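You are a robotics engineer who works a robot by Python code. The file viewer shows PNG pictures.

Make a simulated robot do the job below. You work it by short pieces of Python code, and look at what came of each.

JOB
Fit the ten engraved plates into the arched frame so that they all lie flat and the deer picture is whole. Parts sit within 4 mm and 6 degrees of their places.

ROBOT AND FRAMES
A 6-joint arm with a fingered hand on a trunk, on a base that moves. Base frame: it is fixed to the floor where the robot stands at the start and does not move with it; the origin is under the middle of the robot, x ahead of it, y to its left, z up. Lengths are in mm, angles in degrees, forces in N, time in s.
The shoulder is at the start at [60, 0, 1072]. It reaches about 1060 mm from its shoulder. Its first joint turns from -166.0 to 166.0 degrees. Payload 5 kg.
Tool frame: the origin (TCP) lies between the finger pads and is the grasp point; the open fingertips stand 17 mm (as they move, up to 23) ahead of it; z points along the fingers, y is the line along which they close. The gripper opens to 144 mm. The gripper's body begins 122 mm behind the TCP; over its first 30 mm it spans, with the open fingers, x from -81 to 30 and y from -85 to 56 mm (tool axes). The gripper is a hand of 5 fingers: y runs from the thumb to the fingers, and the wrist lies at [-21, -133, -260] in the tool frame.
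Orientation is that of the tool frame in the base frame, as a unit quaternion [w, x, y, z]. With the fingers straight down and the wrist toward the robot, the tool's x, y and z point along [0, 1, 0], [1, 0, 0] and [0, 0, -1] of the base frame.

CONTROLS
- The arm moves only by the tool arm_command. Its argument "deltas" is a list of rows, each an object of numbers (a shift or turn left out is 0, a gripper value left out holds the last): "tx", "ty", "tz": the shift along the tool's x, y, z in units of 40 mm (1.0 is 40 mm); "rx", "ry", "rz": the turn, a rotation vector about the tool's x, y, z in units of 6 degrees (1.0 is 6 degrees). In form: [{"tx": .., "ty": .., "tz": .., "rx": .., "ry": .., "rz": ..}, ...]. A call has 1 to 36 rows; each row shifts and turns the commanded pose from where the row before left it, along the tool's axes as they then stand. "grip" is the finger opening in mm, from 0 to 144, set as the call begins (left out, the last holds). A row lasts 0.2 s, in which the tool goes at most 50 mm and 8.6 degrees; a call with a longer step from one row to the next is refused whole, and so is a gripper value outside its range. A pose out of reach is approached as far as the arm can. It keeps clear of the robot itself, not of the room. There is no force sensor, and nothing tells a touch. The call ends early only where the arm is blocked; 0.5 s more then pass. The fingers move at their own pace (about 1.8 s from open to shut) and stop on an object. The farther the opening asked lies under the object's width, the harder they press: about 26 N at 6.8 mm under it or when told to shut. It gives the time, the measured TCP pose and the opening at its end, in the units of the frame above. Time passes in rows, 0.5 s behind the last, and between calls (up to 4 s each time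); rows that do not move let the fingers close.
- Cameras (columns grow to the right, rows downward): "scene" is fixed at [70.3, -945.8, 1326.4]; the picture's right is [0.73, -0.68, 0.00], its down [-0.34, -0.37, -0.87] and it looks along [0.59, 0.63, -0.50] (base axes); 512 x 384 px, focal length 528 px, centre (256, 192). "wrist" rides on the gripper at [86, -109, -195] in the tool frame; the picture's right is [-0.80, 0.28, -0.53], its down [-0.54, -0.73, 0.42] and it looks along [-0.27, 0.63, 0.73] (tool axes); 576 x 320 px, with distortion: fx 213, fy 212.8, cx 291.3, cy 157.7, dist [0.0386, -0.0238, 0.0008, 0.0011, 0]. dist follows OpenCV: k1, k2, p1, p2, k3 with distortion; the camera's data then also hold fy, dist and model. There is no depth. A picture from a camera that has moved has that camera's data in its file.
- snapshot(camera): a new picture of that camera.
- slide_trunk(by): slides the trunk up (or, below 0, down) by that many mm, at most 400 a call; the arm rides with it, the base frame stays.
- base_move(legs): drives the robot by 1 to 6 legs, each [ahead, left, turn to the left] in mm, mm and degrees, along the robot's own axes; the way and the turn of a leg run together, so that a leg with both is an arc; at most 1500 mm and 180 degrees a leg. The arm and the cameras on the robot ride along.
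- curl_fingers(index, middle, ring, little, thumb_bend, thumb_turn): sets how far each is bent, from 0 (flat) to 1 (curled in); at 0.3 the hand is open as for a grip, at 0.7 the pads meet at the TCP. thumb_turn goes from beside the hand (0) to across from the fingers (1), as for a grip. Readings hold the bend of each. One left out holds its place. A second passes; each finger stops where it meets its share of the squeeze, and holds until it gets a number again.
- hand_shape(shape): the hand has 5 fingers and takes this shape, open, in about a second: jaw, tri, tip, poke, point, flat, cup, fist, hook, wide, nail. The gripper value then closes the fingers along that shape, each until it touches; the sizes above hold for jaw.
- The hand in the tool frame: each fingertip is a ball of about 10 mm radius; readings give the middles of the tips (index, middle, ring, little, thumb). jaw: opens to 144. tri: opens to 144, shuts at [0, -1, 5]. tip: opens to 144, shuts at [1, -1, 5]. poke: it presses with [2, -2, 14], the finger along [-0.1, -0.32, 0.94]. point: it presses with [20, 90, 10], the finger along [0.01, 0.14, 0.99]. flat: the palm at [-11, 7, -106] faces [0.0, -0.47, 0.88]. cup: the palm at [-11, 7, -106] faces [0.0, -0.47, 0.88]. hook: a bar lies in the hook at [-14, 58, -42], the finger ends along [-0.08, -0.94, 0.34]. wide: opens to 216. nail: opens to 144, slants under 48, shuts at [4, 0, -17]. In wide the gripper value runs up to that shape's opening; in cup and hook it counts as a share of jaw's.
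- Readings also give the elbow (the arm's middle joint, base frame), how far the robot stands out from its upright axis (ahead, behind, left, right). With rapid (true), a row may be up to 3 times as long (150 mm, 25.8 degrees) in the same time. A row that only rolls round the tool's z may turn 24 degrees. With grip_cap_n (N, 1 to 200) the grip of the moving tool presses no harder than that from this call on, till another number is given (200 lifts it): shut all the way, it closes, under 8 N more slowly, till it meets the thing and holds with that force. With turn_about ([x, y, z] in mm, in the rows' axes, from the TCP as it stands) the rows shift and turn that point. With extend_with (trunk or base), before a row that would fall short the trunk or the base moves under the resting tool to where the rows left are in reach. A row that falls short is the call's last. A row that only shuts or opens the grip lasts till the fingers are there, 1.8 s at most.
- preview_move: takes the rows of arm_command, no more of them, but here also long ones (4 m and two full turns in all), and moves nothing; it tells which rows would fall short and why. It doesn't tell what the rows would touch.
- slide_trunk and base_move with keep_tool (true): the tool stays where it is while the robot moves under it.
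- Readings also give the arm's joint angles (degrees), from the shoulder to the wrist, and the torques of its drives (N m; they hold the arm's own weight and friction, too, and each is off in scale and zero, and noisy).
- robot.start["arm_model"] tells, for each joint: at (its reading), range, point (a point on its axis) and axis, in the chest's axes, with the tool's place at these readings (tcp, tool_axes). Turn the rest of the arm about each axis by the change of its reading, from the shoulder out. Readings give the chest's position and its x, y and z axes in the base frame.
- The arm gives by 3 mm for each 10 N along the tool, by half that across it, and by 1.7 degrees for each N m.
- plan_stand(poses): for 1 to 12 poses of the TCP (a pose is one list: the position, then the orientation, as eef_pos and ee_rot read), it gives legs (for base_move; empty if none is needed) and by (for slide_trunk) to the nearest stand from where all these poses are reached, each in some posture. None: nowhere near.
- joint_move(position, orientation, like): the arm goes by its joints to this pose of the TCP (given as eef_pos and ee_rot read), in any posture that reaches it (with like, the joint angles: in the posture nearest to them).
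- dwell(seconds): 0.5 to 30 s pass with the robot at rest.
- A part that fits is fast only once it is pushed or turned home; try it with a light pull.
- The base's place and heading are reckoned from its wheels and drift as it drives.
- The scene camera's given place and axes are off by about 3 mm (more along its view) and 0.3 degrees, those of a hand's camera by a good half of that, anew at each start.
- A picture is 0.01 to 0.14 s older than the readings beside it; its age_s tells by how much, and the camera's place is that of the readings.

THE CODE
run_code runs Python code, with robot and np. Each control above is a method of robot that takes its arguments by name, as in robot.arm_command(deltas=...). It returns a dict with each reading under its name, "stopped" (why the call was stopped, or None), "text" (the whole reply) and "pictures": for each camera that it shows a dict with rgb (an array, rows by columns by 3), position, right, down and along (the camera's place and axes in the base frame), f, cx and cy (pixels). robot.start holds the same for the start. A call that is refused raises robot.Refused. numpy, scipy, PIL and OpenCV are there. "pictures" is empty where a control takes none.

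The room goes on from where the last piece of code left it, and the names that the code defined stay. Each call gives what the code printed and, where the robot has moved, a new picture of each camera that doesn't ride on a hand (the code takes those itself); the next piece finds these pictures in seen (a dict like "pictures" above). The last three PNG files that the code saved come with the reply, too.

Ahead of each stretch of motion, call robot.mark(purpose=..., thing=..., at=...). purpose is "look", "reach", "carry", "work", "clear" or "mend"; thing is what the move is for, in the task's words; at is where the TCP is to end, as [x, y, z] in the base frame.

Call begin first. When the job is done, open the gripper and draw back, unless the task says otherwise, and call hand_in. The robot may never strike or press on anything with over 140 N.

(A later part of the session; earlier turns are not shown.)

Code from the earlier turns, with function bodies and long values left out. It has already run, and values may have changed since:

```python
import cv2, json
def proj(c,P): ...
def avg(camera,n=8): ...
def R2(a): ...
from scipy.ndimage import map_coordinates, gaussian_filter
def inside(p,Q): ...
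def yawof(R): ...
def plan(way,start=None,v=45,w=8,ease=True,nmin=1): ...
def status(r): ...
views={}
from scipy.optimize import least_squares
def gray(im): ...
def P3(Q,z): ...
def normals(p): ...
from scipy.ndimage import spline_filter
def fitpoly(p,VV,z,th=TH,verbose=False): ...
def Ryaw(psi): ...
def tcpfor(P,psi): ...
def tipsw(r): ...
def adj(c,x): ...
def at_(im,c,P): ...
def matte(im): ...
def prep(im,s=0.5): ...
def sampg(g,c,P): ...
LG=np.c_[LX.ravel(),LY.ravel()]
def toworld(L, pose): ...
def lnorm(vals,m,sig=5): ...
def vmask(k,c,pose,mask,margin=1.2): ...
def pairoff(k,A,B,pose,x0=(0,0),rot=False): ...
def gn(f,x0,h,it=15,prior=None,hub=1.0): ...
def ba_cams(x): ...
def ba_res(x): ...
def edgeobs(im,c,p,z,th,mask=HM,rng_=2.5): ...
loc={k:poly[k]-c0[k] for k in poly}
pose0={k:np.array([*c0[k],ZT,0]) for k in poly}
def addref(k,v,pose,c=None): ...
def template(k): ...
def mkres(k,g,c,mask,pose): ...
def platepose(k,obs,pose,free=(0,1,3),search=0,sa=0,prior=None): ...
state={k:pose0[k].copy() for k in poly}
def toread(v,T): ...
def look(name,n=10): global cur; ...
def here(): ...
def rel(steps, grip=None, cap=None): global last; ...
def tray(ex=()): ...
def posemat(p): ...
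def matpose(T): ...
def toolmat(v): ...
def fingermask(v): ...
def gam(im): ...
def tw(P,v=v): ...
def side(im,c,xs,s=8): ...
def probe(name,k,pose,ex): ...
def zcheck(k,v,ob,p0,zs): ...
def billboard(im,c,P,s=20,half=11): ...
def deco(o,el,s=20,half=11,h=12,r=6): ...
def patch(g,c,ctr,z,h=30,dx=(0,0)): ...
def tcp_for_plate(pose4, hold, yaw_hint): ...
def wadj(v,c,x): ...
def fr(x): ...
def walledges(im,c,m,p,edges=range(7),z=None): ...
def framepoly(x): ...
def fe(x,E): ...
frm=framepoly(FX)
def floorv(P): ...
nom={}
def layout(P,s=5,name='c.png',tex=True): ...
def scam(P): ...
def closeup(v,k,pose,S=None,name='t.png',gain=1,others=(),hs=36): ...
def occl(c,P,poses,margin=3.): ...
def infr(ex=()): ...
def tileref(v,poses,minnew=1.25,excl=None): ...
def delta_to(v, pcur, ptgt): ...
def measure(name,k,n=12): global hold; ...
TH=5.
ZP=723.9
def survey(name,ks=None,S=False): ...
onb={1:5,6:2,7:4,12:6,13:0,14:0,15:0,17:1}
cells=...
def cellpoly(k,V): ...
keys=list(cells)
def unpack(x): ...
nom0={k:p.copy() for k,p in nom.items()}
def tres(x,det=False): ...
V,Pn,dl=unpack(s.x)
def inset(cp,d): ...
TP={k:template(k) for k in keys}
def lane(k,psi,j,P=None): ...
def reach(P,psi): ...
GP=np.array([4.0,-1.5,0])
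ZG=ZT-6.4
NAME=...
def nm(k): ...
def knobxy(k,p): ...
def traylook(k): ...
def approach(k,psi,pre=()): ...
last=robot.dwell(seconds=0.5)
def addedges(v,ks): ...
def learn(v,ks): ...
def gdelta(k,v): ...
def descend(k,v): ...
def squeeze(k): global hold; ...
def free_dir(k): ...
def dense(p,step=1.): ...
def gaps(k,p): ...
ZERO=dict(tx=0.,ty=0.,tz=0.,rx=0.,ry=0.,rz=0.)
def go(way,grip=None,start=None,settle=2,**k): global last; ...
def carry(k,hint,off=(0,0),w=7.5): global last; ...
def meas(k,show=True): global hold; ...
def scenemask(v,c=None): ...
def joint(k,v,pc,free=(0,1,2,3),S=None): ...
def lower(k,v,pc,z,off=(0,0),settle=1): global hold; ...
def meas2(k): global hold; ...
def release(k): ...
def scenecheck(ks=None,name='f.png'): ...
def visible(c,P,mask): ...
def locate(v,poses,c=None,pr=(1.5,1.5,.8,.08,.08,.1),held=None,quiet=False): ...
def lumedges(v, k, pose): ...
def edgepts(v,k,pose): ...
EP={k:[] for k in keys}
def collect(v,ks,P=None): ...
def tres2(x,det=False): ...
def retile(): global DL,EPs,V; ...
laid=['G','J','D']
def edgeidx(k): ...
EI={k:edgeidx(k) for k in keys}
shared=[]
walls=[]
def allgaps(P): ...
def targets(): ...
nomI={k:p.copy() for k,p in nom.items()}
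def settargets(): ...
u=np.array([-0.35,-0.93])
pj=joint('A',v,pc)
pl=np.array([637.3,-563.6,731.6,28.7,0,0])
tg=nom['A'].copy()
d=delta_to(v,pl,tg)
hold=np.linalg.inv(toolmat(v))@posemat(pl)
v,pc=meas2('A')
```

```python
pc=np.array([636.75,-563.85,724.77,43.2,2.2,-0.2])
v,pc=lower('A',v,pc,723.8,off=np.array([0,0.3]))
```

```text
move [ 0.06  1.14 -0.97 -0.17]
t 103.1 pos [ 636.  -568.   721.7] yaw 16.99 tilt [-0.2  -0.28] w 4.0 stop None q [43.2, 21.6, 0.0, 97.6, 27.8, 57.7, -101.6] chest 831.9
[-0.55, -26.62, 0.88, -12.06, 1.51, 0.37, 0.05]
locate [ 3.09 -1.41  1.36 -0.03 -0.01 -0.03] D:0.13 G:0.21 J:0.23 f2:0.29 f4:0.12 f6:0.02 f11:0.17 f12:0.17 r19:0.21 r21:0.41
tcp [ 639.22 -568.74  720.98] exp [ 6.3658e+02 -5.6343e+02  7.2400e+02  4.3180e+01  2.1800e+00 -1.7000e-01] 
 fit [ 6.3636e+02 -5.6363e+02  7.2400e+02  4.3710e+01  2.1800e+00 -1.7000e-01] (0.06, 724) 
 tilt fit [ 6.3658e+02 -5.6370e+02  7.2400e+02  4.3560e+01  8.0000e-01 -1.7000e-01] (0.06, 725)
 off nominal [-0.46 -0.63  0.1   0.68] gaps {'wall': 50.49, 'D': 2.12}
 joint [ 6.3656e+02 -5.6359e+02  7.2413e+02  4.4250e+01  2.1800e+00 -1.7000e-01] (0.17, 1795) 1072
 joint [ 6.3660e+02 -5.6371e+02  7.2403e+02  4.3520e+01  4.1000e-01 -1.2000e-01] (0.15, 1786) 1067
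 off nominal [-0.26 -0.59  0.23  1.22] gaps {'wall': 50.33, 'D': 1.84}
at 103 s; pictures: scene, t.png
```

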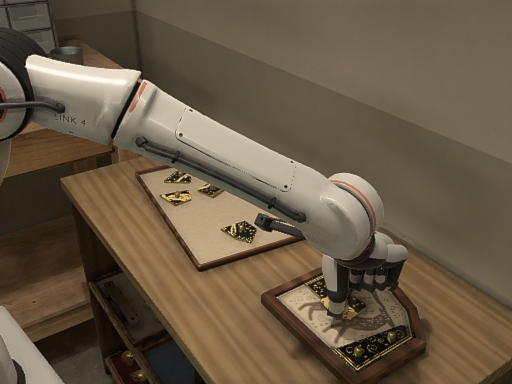

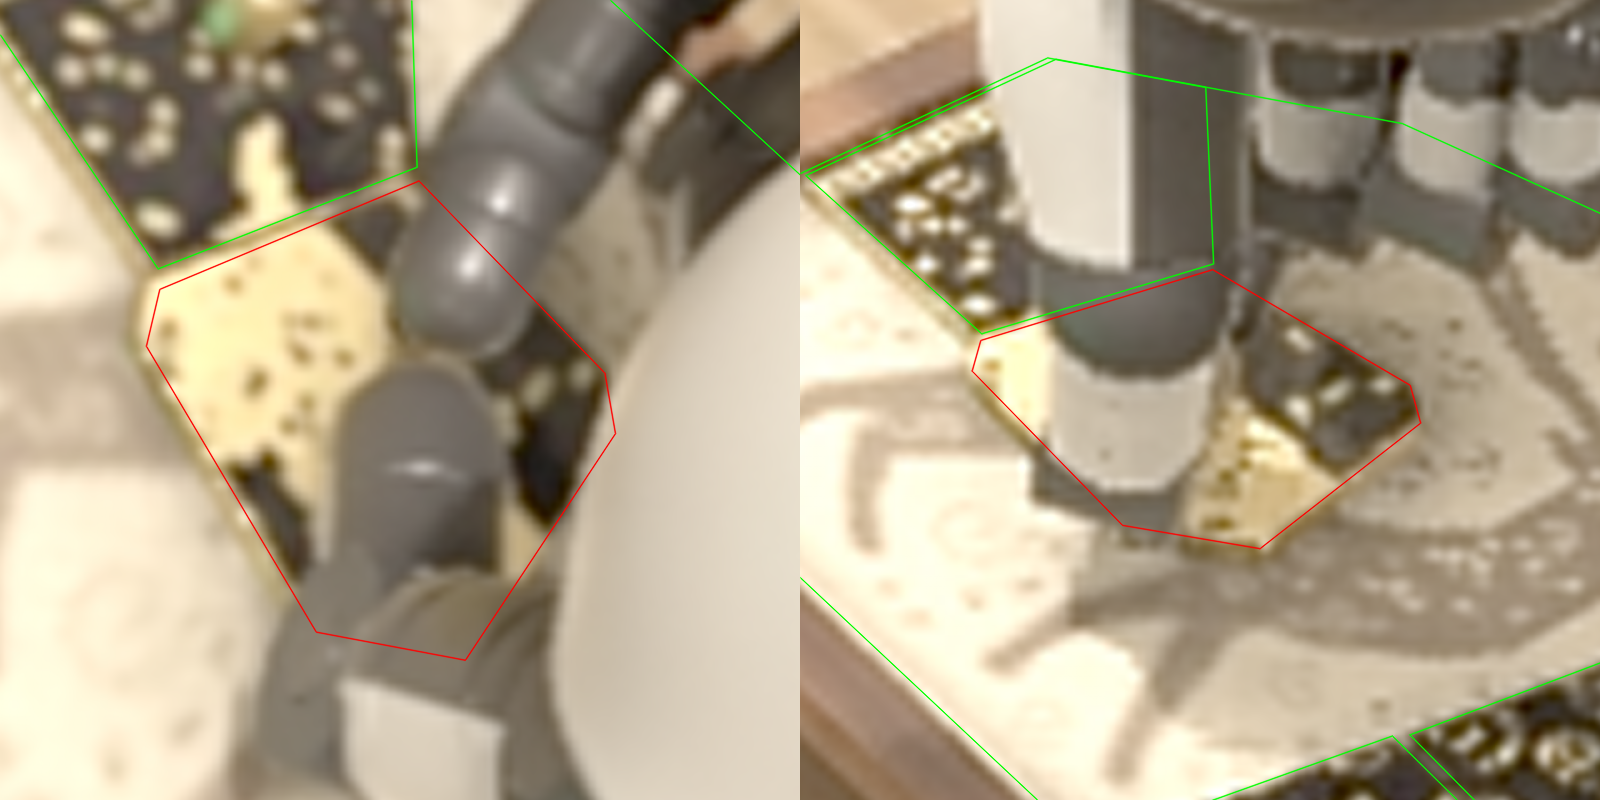

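```python
rel([(0.25,1.0,0.3,-0.4),(0,0,0)]);v,pc=meas2('A')
v=release('A');laid.append('A')
v=approach('B',22);o=scenecheck()
```

```text
t 103.8 pos [ 636.7 -566.7  720.8] yaw 16.58 tilt [0.16 0.02] w 4.0 stop None q [43.3, 21.4, 0.0, 97.9, 28.3, 57.4, -101.5] chest 831.8
locate [ 3.85 -0.77  1.73  0.01 -0.02  0.03] D:0.13 G:0.33 J:0.16 f2:0.27 f4:0.12 f6:0.02 f11:0.19 f12:0.17 r19:0.23 r21:0.41
tcp [ 639.43 -568.22  720.9 ] exp [ 6.3681e+02 -5.6306e+02  7.2406e+02  4.3750e+01  2.3500e+00 -3.6000e-01] 
 fit [ 6.3655e+02 -5.6315e+02  7.2406e+02  4.4090e+01  2.3500e+00 -3.6000e-01] (0.06, 728) 
 tilt fit [ 6.3679e+02 -5.6324e+02  7.2406e+02  4.3880e+01  5.8000e-01  6.0000e-02] (0.06, 726)
 off nominal [-0.27 -0.15  0.16  1.06] gaps {'wall': 50.11, 'D': 1.48}
 joint [ 6.3680e+02 -5.6313e+02  7.2407e+02  4.4630e+01  2.3500e+00 -3.6000e-01] (0.17, 1790) 1062
 joint [ 6.3684e+02 -5.6324e+02  7.2398e+02  4.3920e+01  5.0000e-01 -6.0000e-02] (0.15, 1791) 1060
 off nominal [-0.02 -0.13  0.17  1.6 ] gaps {'wall': 49.92, 'D': 1.2}
t 106.1 pos [ 636.2 -561.1  747.3] yaw 16.58 tilt [0.23 0.12] w 20.2 stop None q [42.9, 19.2, 0.0, 97.1, 26.0, 59.9, -99.2] chest 831.8
locate [ 3.23 -1.62  0.53 -0.03 -0.02 -0.07] D:0.14 G:0.22 f2:0.28 f4:0.09 f6:0.02 r9:0.44 f11:0.21 f12:0.19 f18:0.25 r19:0.10 r21:0.40
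A [ 636.97 -563.12  723.9    43.71] (0.09, 1269) off nominal [ 0.14 -0.12  0.    0.68]
every row is in reach
t 109.7 pos [ 819.5 -150.8  727.2] yaw 22.18 tilt [-0.51  0.07] w 20.6 stop None q [-3.1, 27.4, 0.0, 87.9, 13.0, 36.6, -44.1] chest 833.3
locate [-1.01 -0.24 -0.1  -0.02 -0.   -0.07] E:0.05 F:0.04 I:0.02
tcp [ 819.44 -150.25  726.72] plate [ 8.1661e+02 -1.4784e+02  7.1172e+02 -3.3000e-01] (0.14, 1127) moved [-0.13  0.45  0.   -0.33] knob in tool [ 2.86 -0.68 15.01]
 scene A off nominal [0.18 0.03 0.86] 0.08 vs state [0.03 0.15 0.18]
 scene D off nominal [ 1.19 -0.34 -0.35] 0.27 vs state [-0.05  0.1  -0.18]
 scene G off nominal [-0.53  0.92  0.65] 0.26 vs state [-0.18  0.07 -0.05]
 scene J off nominal [ 0.   -0.04 -0.01] 0.17 vs state [ 0.03 -0.03  0.13]
at 110 s; pictures: scene, t.png, f.png
```

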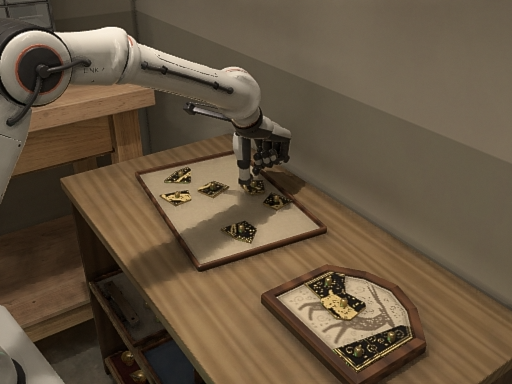

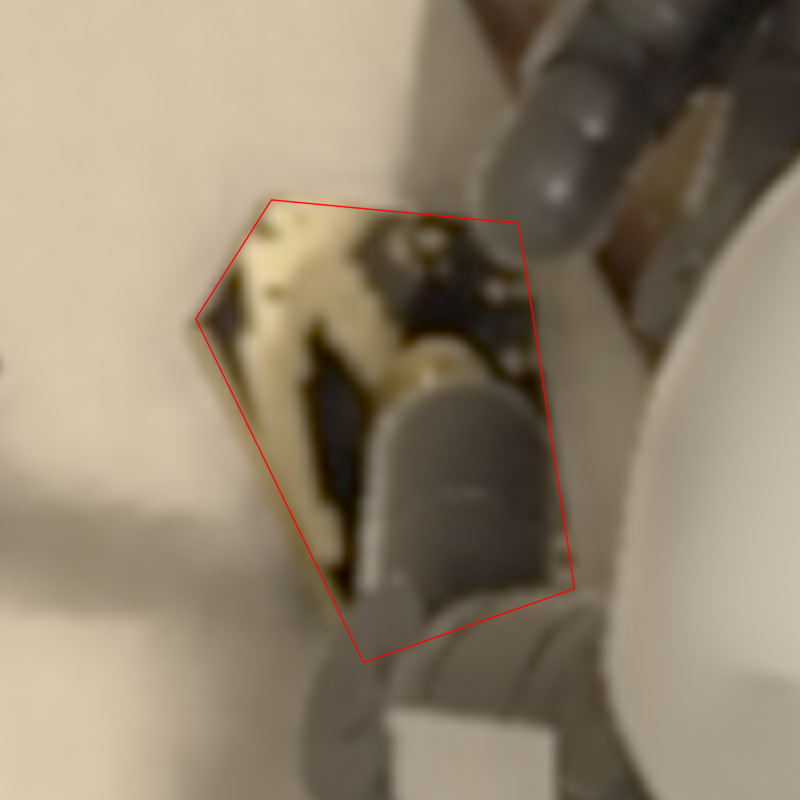

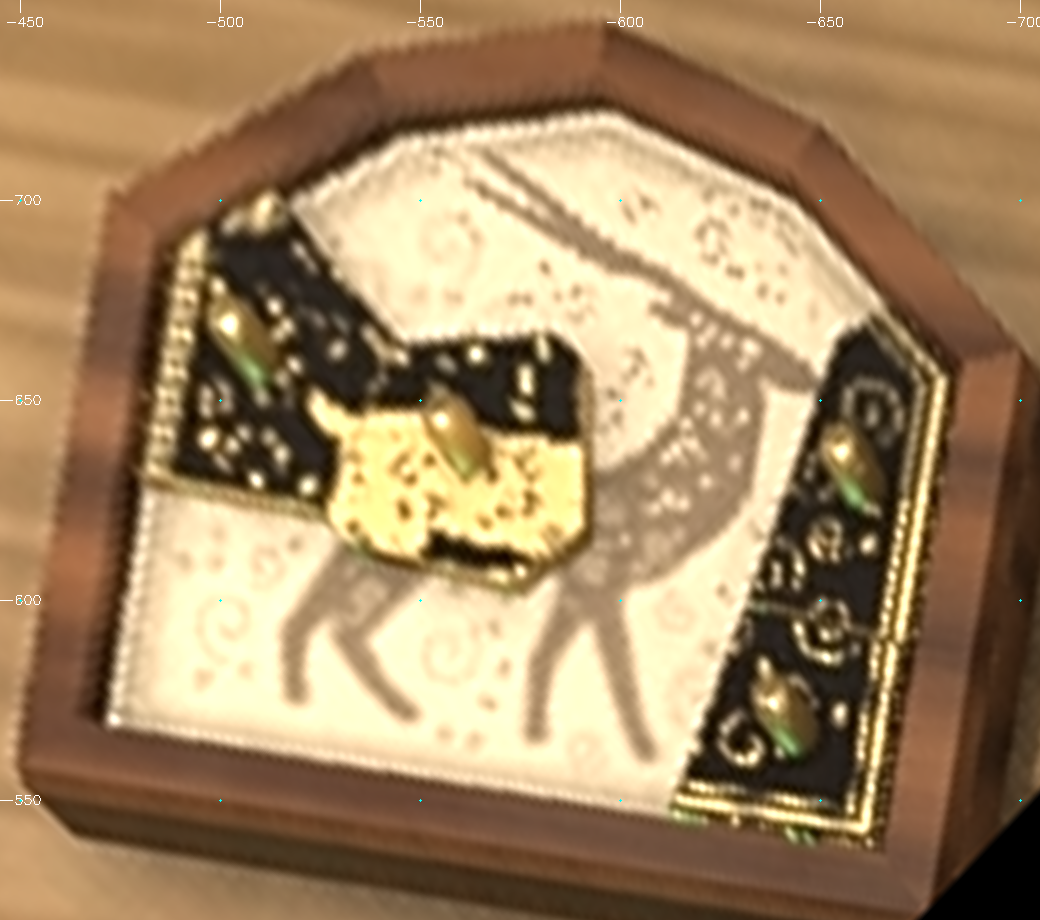

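```python
import inspect
for k in o: state[k]=0.5*(state[k][:4]+o[k])
settargets();print({k:np.round(nom[k],2) for k in nom if k not in laid})
v=traylook('B');closeup(v,'B',state['B']);print(gdelta('B',v),GP,ZG)
```

```text
targets {'B': [0.2, 0.3, 0.3], 'C': [0.2, 0.2, 0.1], 'E': [-0.2, -0.3, 0.1], 'F': [0.5, -0.0, 0.1], 'H': [0.2, -0.8, -0.0], 'I': [-0.1, -0.2, 0.1]}
min gaps {'AH': 1.2, 'BG': 1.2, 'DH': 1.2, 'EH': 1.2, 'Dw0': 0.4, 'Ew2': 1.2, 'Fw4': 1.3, 'Gw2': 0.4, 'Hw1': 1.2, 'Jw1': 1.3, 'Jw2': 1.3}
{'H': array([ 696.45, -557.59,  723.9 , -172.94]), 'I': array([ 637.53, -618.56,  723.9 , -175.78]), 'B': array([ 582.21, -596.64,  723.9 ,  -71.89]), 'E': array([ 688.32, -617.22,  723.9 , -138.05]), 'C': array([ 583.62, -548.24,  723.9 ,  162.07]), 'F': array([ 597.58, -497.84,  723.9 ,  159.24])}
locate [-1.01 -0.24 -0.1  -0.02 -0.   -0.07] E:0.05 F:0.04 I:0.02
tcp [ 819.44 -150.25  726.72] plate [ 8.1661e+02 -1.4784e+02  7.1172e+02 -3.1000e-01] (0.14, 1127) moved [ 0.   -0.    0.    0.01] knob in tool [ 2.85 -0.68 15.01]
[  1.08208198  -0.75455022 -21.42095155] [ 4.  -1.5  0. ] 705.3215782082866
at 110 s; pictures: t.png
```

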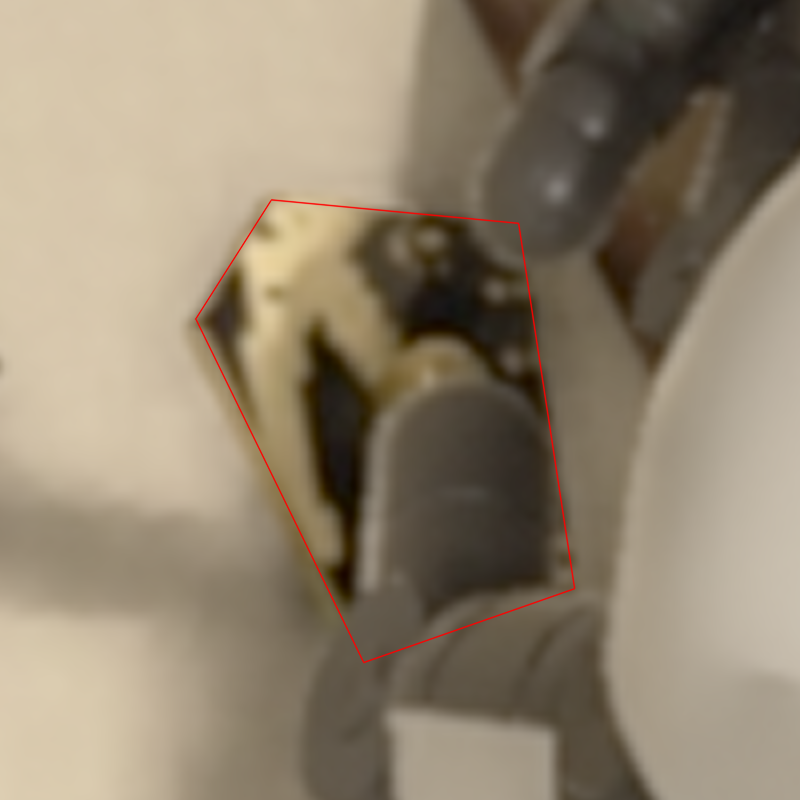

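```python
GP=np.array([4.3,-1.5,0.])
k='B';v=descend(k,v);closeup(v,k,state[k]);print(np.array(last['fingertips'])[[0,4]].tolist())
```

```text
t 111.0 pos [ 821.1 -152.8  706.3] yaw 22.18 tilt [-0.35  0.1 ] w 20.5 stop None q [-2.9, 28.9, 0.0, 88.8, 15.5, 34.1, -45.7] chest 833.4
[0.35, -31.03, 1.21, -13.94, 0.57, -1.28, -0.05]
locate [ 0.16  0.81  0.19 -0.01 -0.   -0.04] E:0.05 F:0.04 I:0.02
tcp [ 821.25 -152.09  706.01] plate [ 816.41 -147.96  711.72   -0.97] (0.21, 837) moved [-0.2  -0.12  0.   -0.66] knob in tool [ 5.25 -2.03 -5.69]
left [-0.81  0.68 -0.71]
[[4.4, 20.3, -15.5], [2.6, -21.9, -18.1]]
at 111 s; pictures: scene, t.png
```

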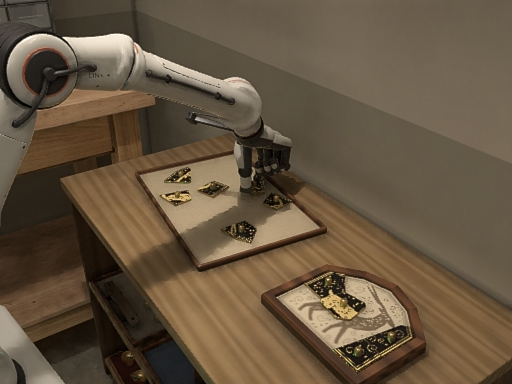

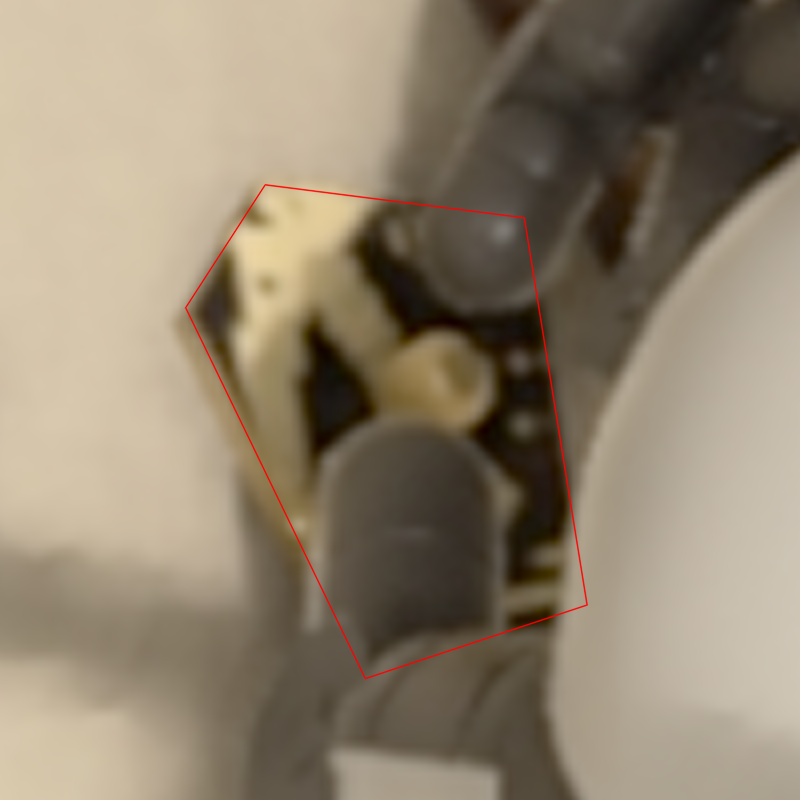

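```python
def squeeze(k,cap=200,n=4,trim=(0,0,0)):
    global hold
    rel([tuple(trim)]+[(0,0,0)]*(n-1),grip=0,cap=cap);print(last['joint torques'],np.array(last['fingertips'])[[0,4]].tolist())
    v=traylook(k);hold=np.linalg.inv(toolmat(v))@posemat(state[k]);closeup(v,k,state[k]);return v
v=squeeze('B',cap=18,n=6,trim=(-0.6,0.5,-0.5))
```

```text
t 113.1 pos [ 819.7 -152.7  705.8] yaw 22.18 tilt [-0.35  0.1 ] w 7.5 stop None q [-2.9, 28.8, 0.0, 89.0, 15.5, 33.9, -45.6] chest 833.3
[1.25, -30.45, 1.16, -13.84, 0.58, -1.54, -0.07] [[4.7, 11.8, -17.1], [2.7, -14.4, -18.5]]
locate [-0.2   1.31  0.52  0.   -0.01  0.04] E:0.05 F:0.04 I:0.02
tcp [ 820.19 -151.81  705.27] plate [ 815.68 -148.14  711.72   -1.58] (0.25, 691) moved [-0.73 -0.18  0.   -0.6 ] knob in tool [ 4.68 -1.91 -6.43]
at 113 s; pictures: scene, t.png
```

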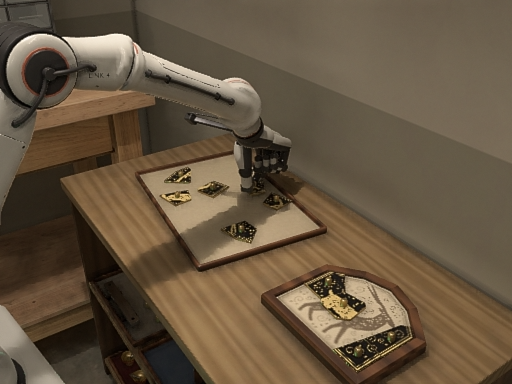

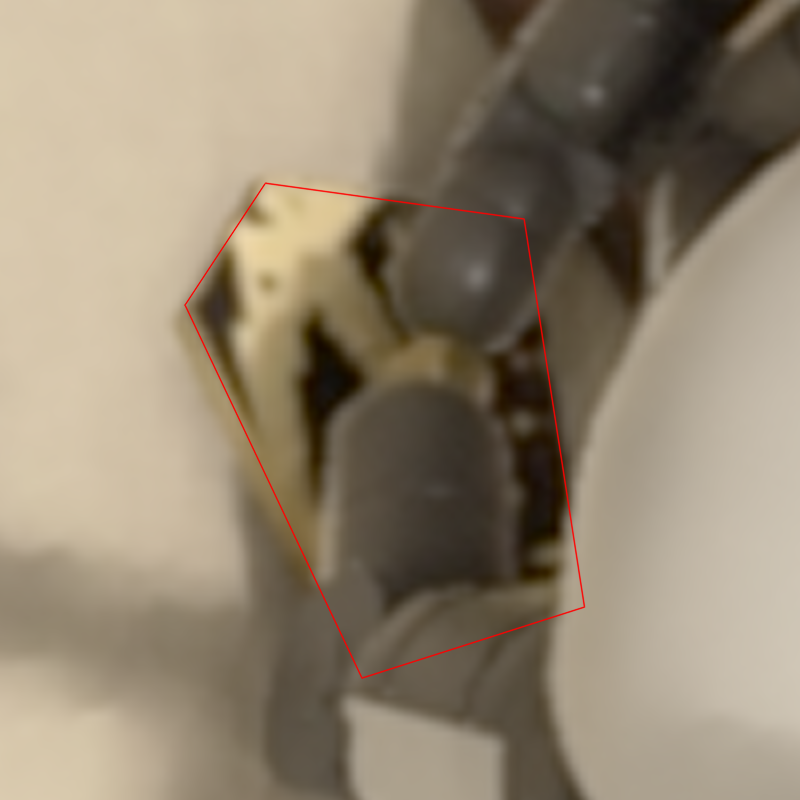

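```python
def carry(k,hint,off=(0,0),w=7.5,zh=735.5):
    global last,hold
    p,R=here();tg=nom[k].copy();tg[:2]+=off;tg[2]=zh
    T=np.array(tcp_for_plate(tg,hold,hint))
    robot.mark(purpose='carry',thing=NAME[k],at=[round(float(T[0])),round(float(T[1])),718])
    rel([(0,0,3),(0,0,7),(0,0,9)])
    v,pc=measure(nm(k),k);closeup(v,k,pc)
    a=platepose(k,[(v['g'],v['cm'],v['m'])],pc)
    if last['width']<3 or a[1]>0.5: print('not sure it is held',a);return v,pc
    hold=np.linalg.inv(toolmat(v))@posemat(pc)
    return carry2(k,hint,off,w,zh)
def carry2(k,hint,off=(0,0),w=7.5,zh=735.5):
    global last
    p,R=here();y0=yawof(R);tg=nom[k].copy();tg[:2]+=off;tg[2]=zh
    T=np.array(tcp_for_plate(tg,hold,hint));T[:3]-=[-0.4,-0.3,1.0];u=T[:2]-p[:2];u/=np.linalg.norm(u);dy=T[3]-y0
    way=[(*(p[:2]+u*8),742,y0+dy*0.03),(*(p[:2]+u*50),754,y0+dy*0.14),(*(T[:2]-u*35),754,T[3]-dy*0.08),(*(T[:2]-u*3),747,T[3]-dy*0.005),(*T[:2],max(737,T[2]+4),T[3]),tuple(T)]
    rows=plan(way,start=(p,R),v=40,w=w)
    lastrow=rows.pop();rows+=[{a:b*0.6 for a,b in lastrow.items()},{a:b*0.4 for a,b in lastrow.items()},ZERO,ZERO]
    assert len(rows)<=36,len(rows)
    t=robot.preview_move(deltas=rows)['text'].split('\n')[0];print(t,len(rows),np.round(T,1));assert t.startswith('every')
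    last=robot.arm_command(deltas=rows);status(last)
    print(np.array(last['fingertips'])[[0,4]].tolist());state[k]=tg
    return meas(k)
g,u=free_dir('B');print(g,u)
v,pc=carry('B',-50,off=2*u)
```

```text
0.64 [ 0.8660254 -0.5      ]
t 114.2 pos [ 819.1 -152.3  724.5] yaw 22.02 tilt [-0.48 -0.09] w 5.4 stop None q [-2.9, 27.6, 0.0, 88.0, 13.4, 36.3, -44.5] chest 833.3
locate [ 0.64  0.45  1.45  0.03  0.02 -0.04] E:0.05 F:0.04 I:0.02
tcp [ 819.78 -152.08  723.98] exp [ 8.1528e+02 -1.4841e+02  7.3044e+02 -1.5700e+00 -0.0000e+00 -1.0000e-02] 
 fit [ 8.1132e+02 -1.4731e+02  7.3044e+02 -2.7300e+00 -0.0000e+00 -1.0000e-02] (0.19, 747) 
 tilt fit [ 811.6  -147.26  730.44   -4.08   -3.29    1.4 ] (0.19, 751)
every row is in reach 18 [ 582.9 -607.   728.1  -47.1]
t 118.6 pos [ 585.6 -608.   729.6] yaw -47.18 tilt [-0.02 -0.26] w 3.4 stop None q [37.0, 7.2, 0.0, 115.6, -23.6, 24.7, 18.0] chest 833.2
[[5.3, 11.1, -16.0], [3.3, -14.4, -17.4]]
locate [-0.69 -1.21  1.46 -0.06 -0.04 -0.05] A:0.05 D:0.22 J:0.27 f2:0.27 f4:0.41 r5:0.28 f6:0.28 f8:0.32 f10:0.15 f11:0.27 r13:0.13 f14:0.18 r15:0.06 f16:0.03 r17:0.05 f18:0.08 r19:0.03 r21:0.13
tcp [ 585.5  -609.19  729.8 ] exp [ 5.8694e+02 -5.9950e+02  7.3614e+02 -7.1980e+01 -7.5000e-01 -2.0000e-01] 
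 fit [ 5.8673e+02 -5.9924e+02  7.3614e+02 -7.2360e+01 -7.5000e-01 -2.0000e-01] (0.16, 742) 
 tilt fit [ 586.97 -599.78  736.14  -73.45   -2.43    3.68] (0.16, 742)
 off nominal [ 4.52 -2.61 12.24 -0.47] gaps {'wall': 6.14, 'A': -0.82, 'G': 0.15, 'J': 0.93}
at 119 s; pictures: scene, t.png
```

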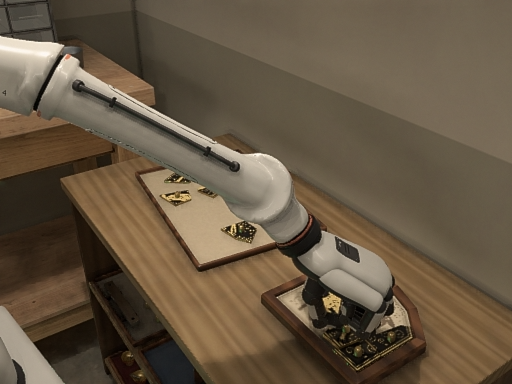

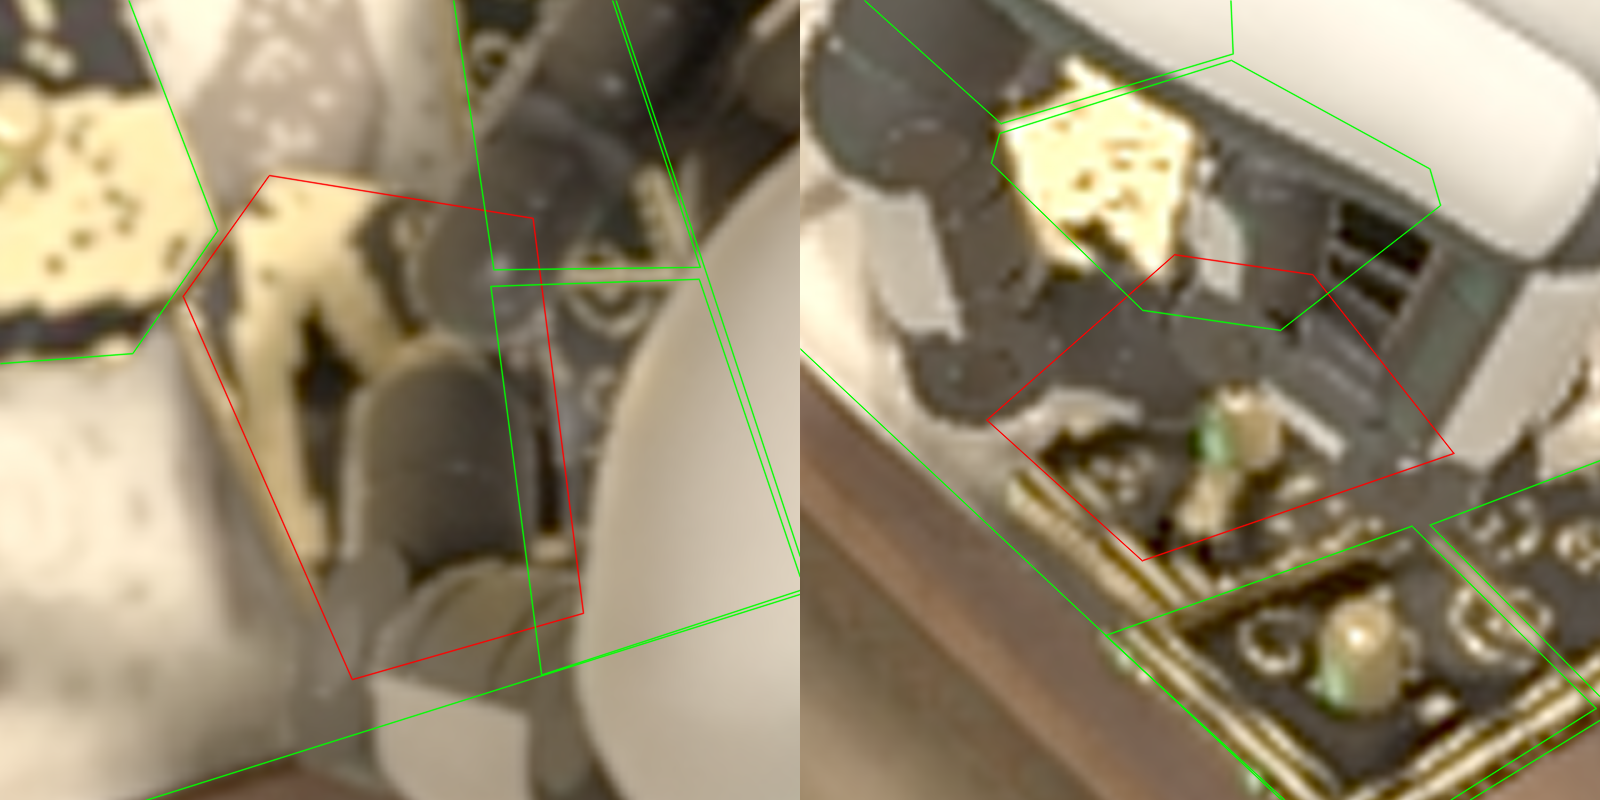

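```python
k='B';S,_,_=avg('scene',10)
def raysearch(k,v,pc,S,dzs=(0,-2,-4,-6,-8)):
    sm=scenemask(v);c=scam(pc);ob=[(v['g'],v['cm'],v['m']),(prep(S,0.3),c,sm)];res=[]
    for dz in dzs:
        p=np.r_[pc,0,0][:6].astype(float);C=v['cm']['C'];ray=(p[:3]-C)/(p[2]-C[2]);p[:3]+=ray*dz
        a=platepose(k,ob,p,free=(0,1,2,3));b=platepose(k,ob,a[0],free=(0,1,2,3,4,5));n=(TP[k][0]&vmask(k,c,b[0],sm,1.8)).sum()
        print(dz,np.round(a[0],2),a[1:],np.round(b[0],2),b[1:],n);res.append((b[1],b[0],a[0]))
    return min(res,key=lambda r:r[0])
r=raysearch(k,v,pc,S)
closeup(v,k,r[1],S,others=[P3(frm,ZP)]+[toworld(loc[j],p) for j,p in infr(k).items()],gain=1.3)
print(np.round(np.linalg.inv(toolmat(v))@posemat(r[1]),2))
```

```text
0 [ 5.8598e+02 -5.9822e+02  7.3670e+02 -7.4650e+01 -7.5000e-01 -2.0000e-01] (0.95, 1527) [ 5.8599e+02 -5.9723e+02  7.3754e+02 -7.4790e+01  4.1100e+00 -2.0000e-01] (0.77, 1429) 669
-2 [ 5.8702e+02 -6.0333e+02  7.2986e+02 -6.9710e+01 -7.5000e-01 -2.0000e-01] (0.3, 1905) [ 587.67 -603.47  729.83  -71.24   -4.12   -2.79] (0.21, 1888) 1134
-4 [ 5.8696e+02 -6.0333e+02  7.2991e+02 -6.9560e+01 -7.5000e-01 -2.0000e-01] (0.3, 1902) [ 587.67 -603.47  729.82  -71.25   -4.13   -2.78] (0.21, 1887) 1134
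-6 [ 5.8696e+02 -6.0334e+02  7.2990e+02 -6.9560e+01 -7.5000e-01 -2.0000e-01] (0.3, 1907) [ 587.67 -603.47  729.82  -71.25   -4.13   -2.78] (0.21, 1887) 1134
-8 [ 5.8696e+02 -6.0333e+02  7.2990e+02 -6.9560e+01 -7.5000e-01 -2.0000e-01] (0.31, 1913) [ 587.67 -603.47  729.82  -71.25   -4.13   -2.78] (0.21, 1887) 1134
[[-0.41  0.91  0.01  5.48]
 [ 0.91  0.41 -0.08 -2.72]
 [-0.08 -0.02 -1.   -0.06]
 [ 0.    0.    0.    1.  ]]
at 119 s; pictures: t.png
```

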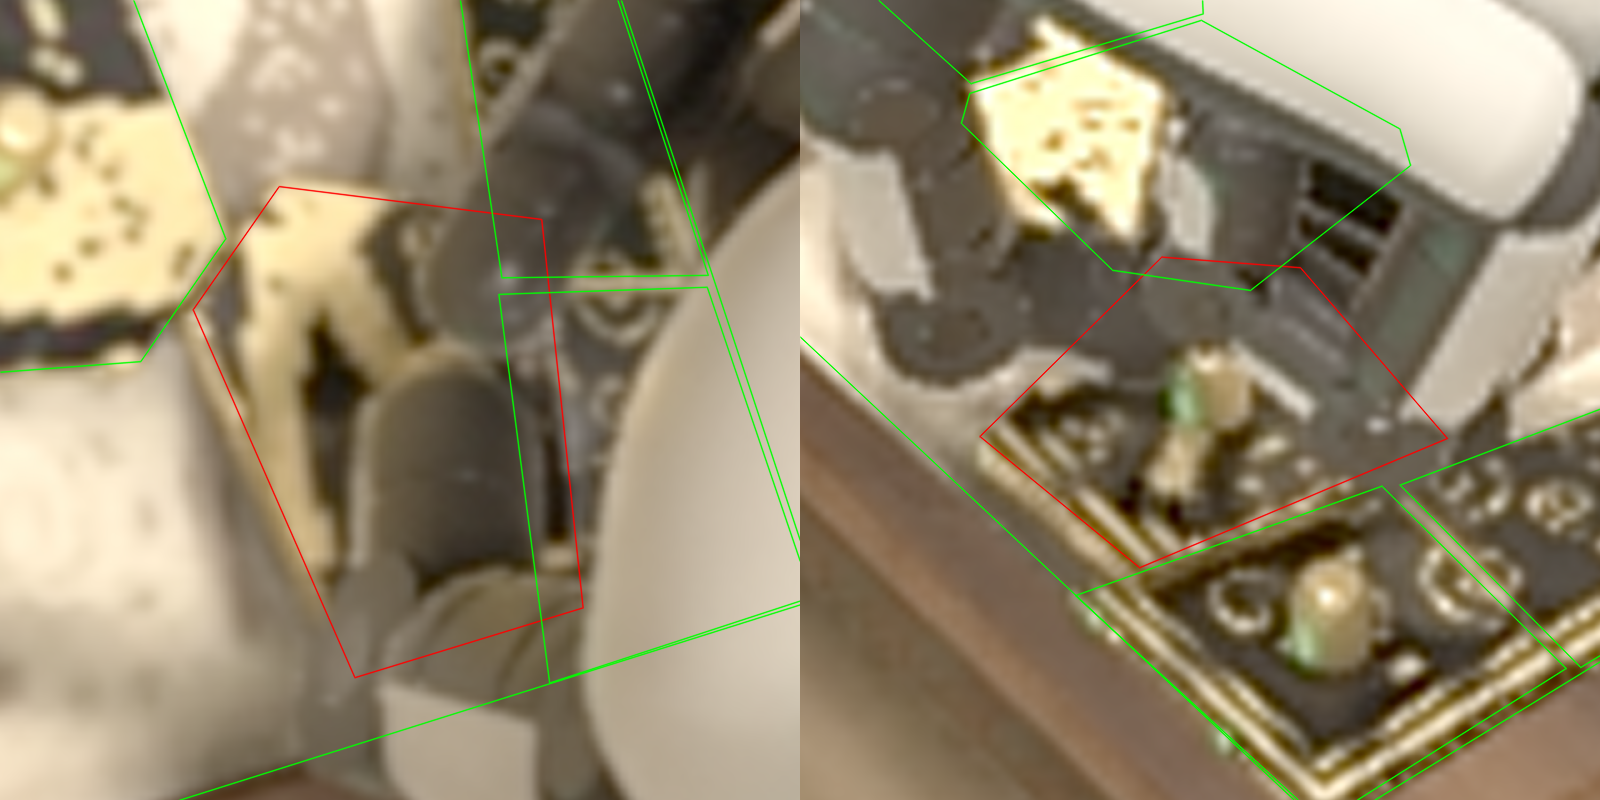

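```python
pc=r[1];print(np.round(toworld(loc[k],pc),1))
def meas3(k,free=(0,1,2,3,4,5),show=True):
    global hold
    v=look(nm(k),12);v['m']=fingermask(v);v['pm']=v['p'];v['Rm']=v['R'];pe=matpose(toolmat(v)@hold)
    locate(v,infr(k),held={k:pe},quiet=True);pe=matpose(toolmat(v)@hold);S,_,_=avg('scene',10)
    sm=scenemask(v);c=scam(pe);n=(TP[k][0]&vmask(k,c,pe,sm,1.8)).sum()
    ob=[(v['g'],v['cm'],v['m']),(prep(S,0.3),c,sm)]
    if n>300:
        a=platepose(k,ob,pe,free=(0,1,2,3));b=platepose(k,ob,a[0],free=free)
    else:
        a=b=platepose(k,ob[:1],pe)
    pc=b[0];hold=np.linalg.inv(toolmat(v))@posemat(pc);state[k]=pc;v['S']=S
    print('tcp',np.round(v['pm'],2),'exp',np.round(pe,2),'\n fit',np.round(a[0],2),a[1:],'\n full',np.round(pc,2),b[1:],n)
    print(' off nominal',np.round((pc[:4]-nom[k]+180)%360-180,2),'gaps',gaps(k,pc),'corner z',np.round(toworld(loc[k],pc)[:,2],1),'in tool',np.round(hold[:3,3],1))
    if show: closeup(v,k,pc,S,others=[P3(frm,ZP)]+[toworld(loc[j],p) for j,p in infr(k).items()],gain=1.3)
    return v,pc
hold=np.linalg.inv(toolmat(v))@posemat(pc)
tg=nom[k].copy();tg[:2]+=[0.4,0.2];tg[2]=pc[2];d=delta_to(v,pc,tg);print(d,gaps(k,tg))
rel([(d[0]*.15,d[1]*.15,1.0,0),(d[0]*.5,d[1]*.5,0.3,d[3]*.5),(d[0]*.35,d[1]*.35,-0.3,d[3]*.5),(0,0,0)])
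v,pc=meas3(k)
```

```text
[[ 621.6 -596.7  731. ]
 [ 605.9 -636.2  733.1]
 [ 554.1 -618.1  729.2]
 [ 559.3 -582.8  726.9]
 [ 609.1 -578.7  729.1]]
[-5.12954375  7.05460192  0.         -0.64540562] {'wall': 1.58, 'A': 1.07, 'G': 1.55, 'J': 2.52}
t 119.5 pos [ 581.2 -600.8  730.7] yaw -47.65 tilt [0.43 0.17] w 3.3 stop None q [36.8, 5.9, 0.0, 117.2, -23.8, 24.4, 19.3] chest 833.2
tcp [ 580.19 -601.94  729.93] exp [ 582.42 -596.25  730.01  -71.81   -3.77   -3.09] 
 fit [ 582.42 -596.28  729.91  -71.86   -3.77   -3.09] (0.18, 1867) 
 full [ 582.56 -596.21  729.97  -71.81   -3.63   -4.02] (0.17, 1867) 1117
 off nominal [0.35 0.43 6.07 0.08] gaps {'wall': 1.6, 'A': 0.98, 'G': 1.84, 'J': 2.82} corner z [731.9 733.3 728.5 726.7 729.9] in tool [ 5.6 -2.7 -0. ]
at 120 s; pictures: scene, t.png
```

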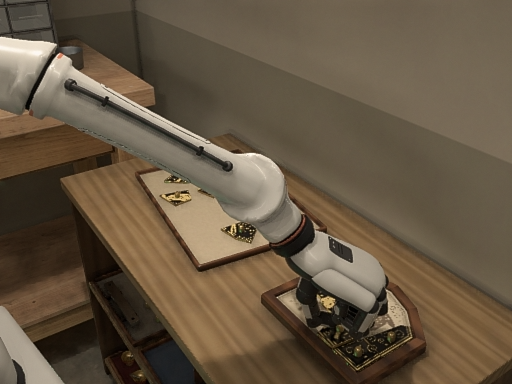

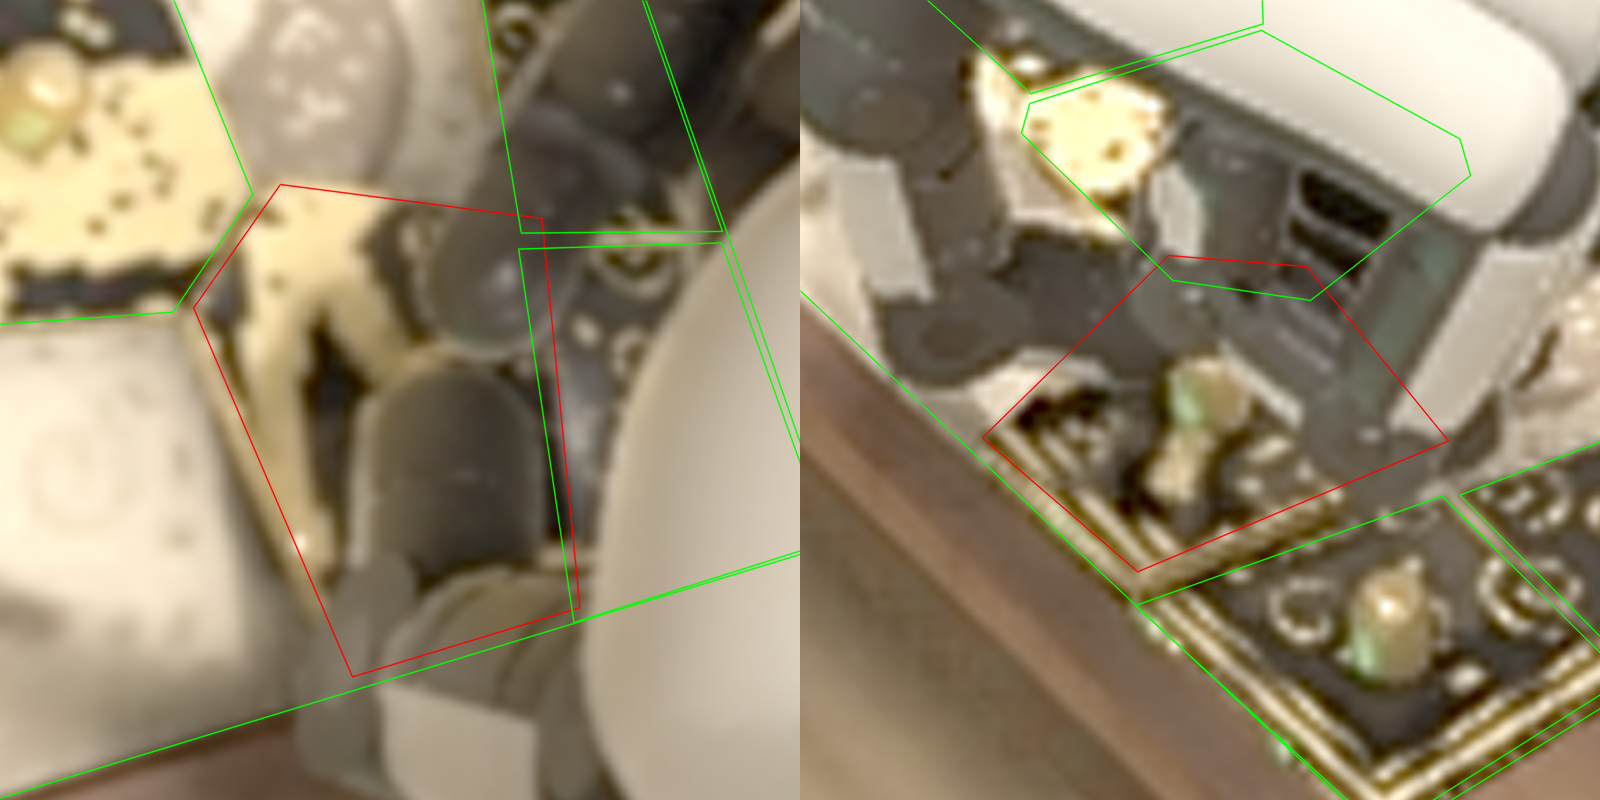

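```python
def lower(k,v,pc,z,off=(0,0),settle=1):
    global hold
    hold=np.linalg.inv(toolmat(v))@posemat(pc);tg=nom[k].copy();tg[:2]+=off;tg[2]=z;d=delta_to(v,pc,tg);h=d[2];print('move',np.round(d,2))
    if h<-7: st=[(d[0]*.6,d[1]*.6,h*.1,d[3]*.6),(d[0]*.4,d[1]*.4,h*.2,d[3]*.4),(0,0,h*.3),(0,0,h*.25),(0,0,h*.15)]
    elif h<-2.5: st=[(d[0]*.6,d[1]*.6,h*.05,d[3]*.6),(d[0]*.4,d[1]*.4,h*.2,d[3]*.4),(0,0,h*.4),(0,0,h*.35)]
    else: st=[(d[0]*.6,d[1]*.6,h*.3,d[3]*.6),(d[0]*.4,d[1]*.4,h*.7,d[3]*.4)]
    rel(st+[(0,0,0)]*settle);print(last['joint torques']);return meas3(k)
v,pc=lower(k,v,pc,724.4,off=(-0.1,0.2))
```

```text
move [-0.46 -0.23 -5.57 -0.08]
t 120.6 pos [ 579.6 -598.4  723.2] yaw -47.65 tilt [0.28 0.23] w 3.2 stop None q [36.7, 6.2, 0.0, 117.6, -24.2, 23.6, 20.2] chest 833.2
[-0.38, -22.28, 1.15, -14.45, -0.44, -1.91, 0.07]
tcp [ 579.85 -600.93  724.47] exp [ 582.21 -595.19  724.52  -71.81   -3.56   -3.96] 
 fit [ 582.79 -595.19  724.45  -73.05   -3.56   -3.96] (0.26, 1837) 
 full [ 581.97 -595.33  724.25  -72.29   -1.65   -0.  ] (0.21, 1877) 1071
 off nominal [-0.24  1.3   0.35 -0.4 ] gaps {'wall': 0.84, 'A': 0.94, 'G': 2.19, 'J': 3.18} corner z [724.1 725.2 724.7 723.6 723.6] in tool [ 5.3 -2.7  0.2]
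at 121 s; pictures: scene, t.png
```

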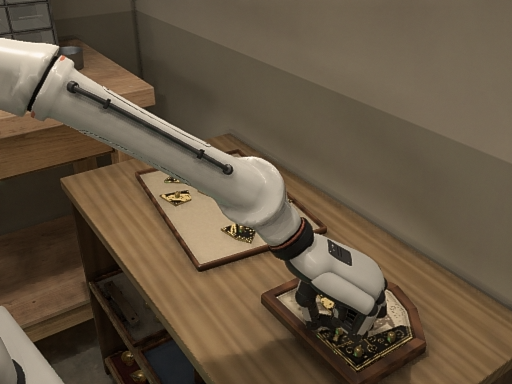

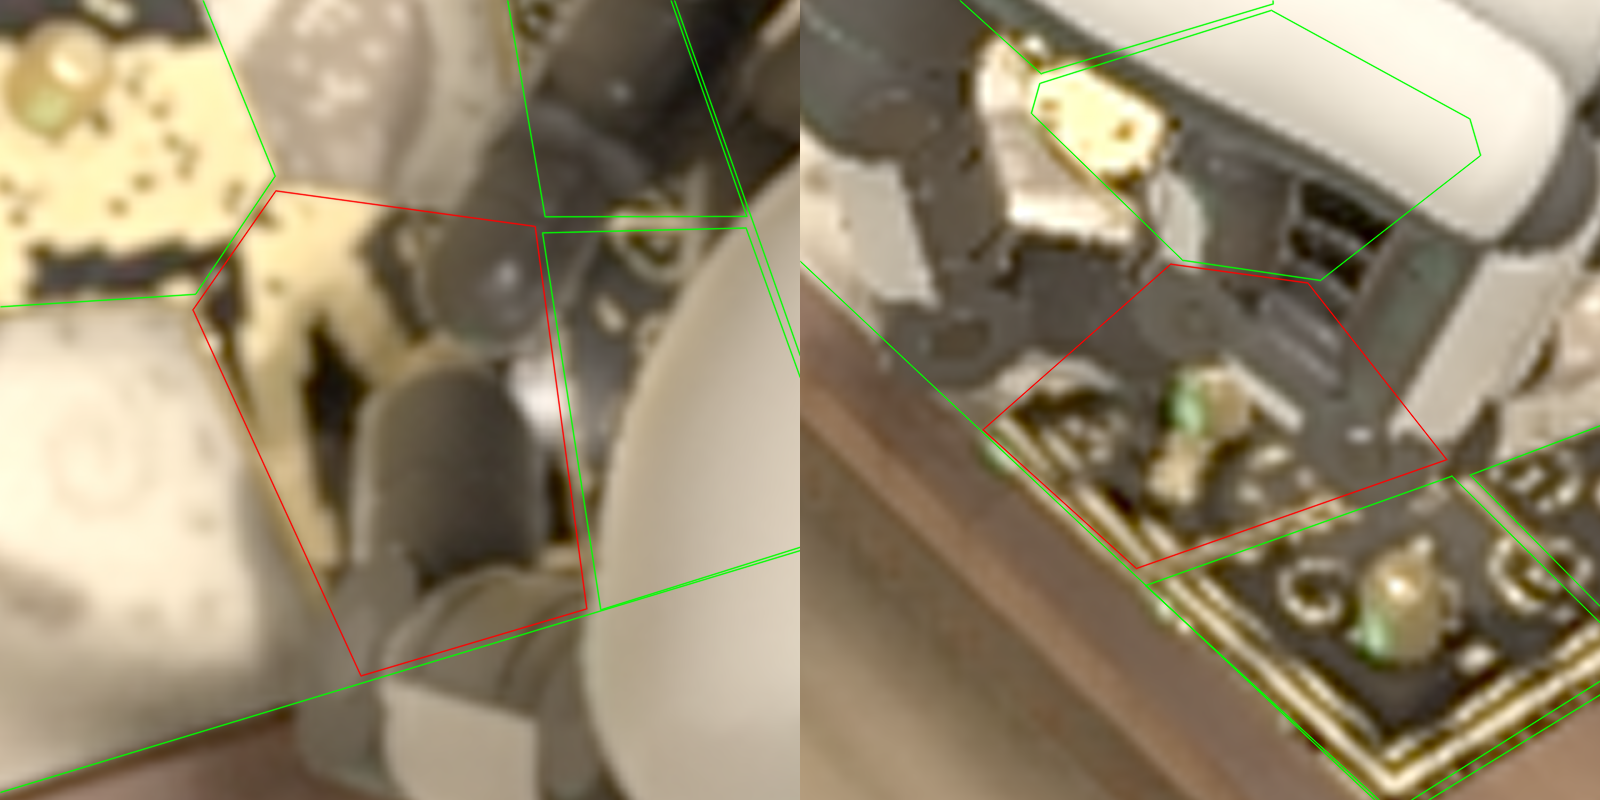

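```python
v,pc=lower(k,v,pc,723.9,off=(0,-0.3))
```

```text
move [ 0.28 -1.62 -0.35  0.4 ]
t 121.4 pos [ 580.2 -601.   723.9] yaw -47.18 tilt [0.32 0.13] w 3.2 stop None q [37.0, 6.5, 0.0, 117.2, -23.0, 23.7, 18.2] chest 833.2
[0.81, -22.78, 0.59, -15.84, -0.19, -2.06, 0.07]
tcp [ 580.5  -602.82  724.44] exp [ 5.8258e+02 -5.9720e+02  7.2422e+02 -7.1770e+01 -1.5700e+00  1.4000e-01] 
 fit [ 5.8254e+02 -5.9708e+02  7.2428e+02 -7.1990e+01 -1.5700e+00  1.4000e-01] (0.19, 1891) 
 full [ 5.8259e+02 -5.9711e+02  7.2424e+02 -7.2180e+01 -1.9400e+00  4.0000e-02] (0.19, 1890) 1120
 off nominal [ 0.38 -0.47  0.34 -0.29] gaps {'wall': 1.75, 'A': 1.43, 'G': 0.79, 'J': 1.75} corner z [724.  725.4 724.7 723.5 723.4] in tool [ 5.4 -2.8  0.2]
at 121 s; pictures: scene, t.png
```

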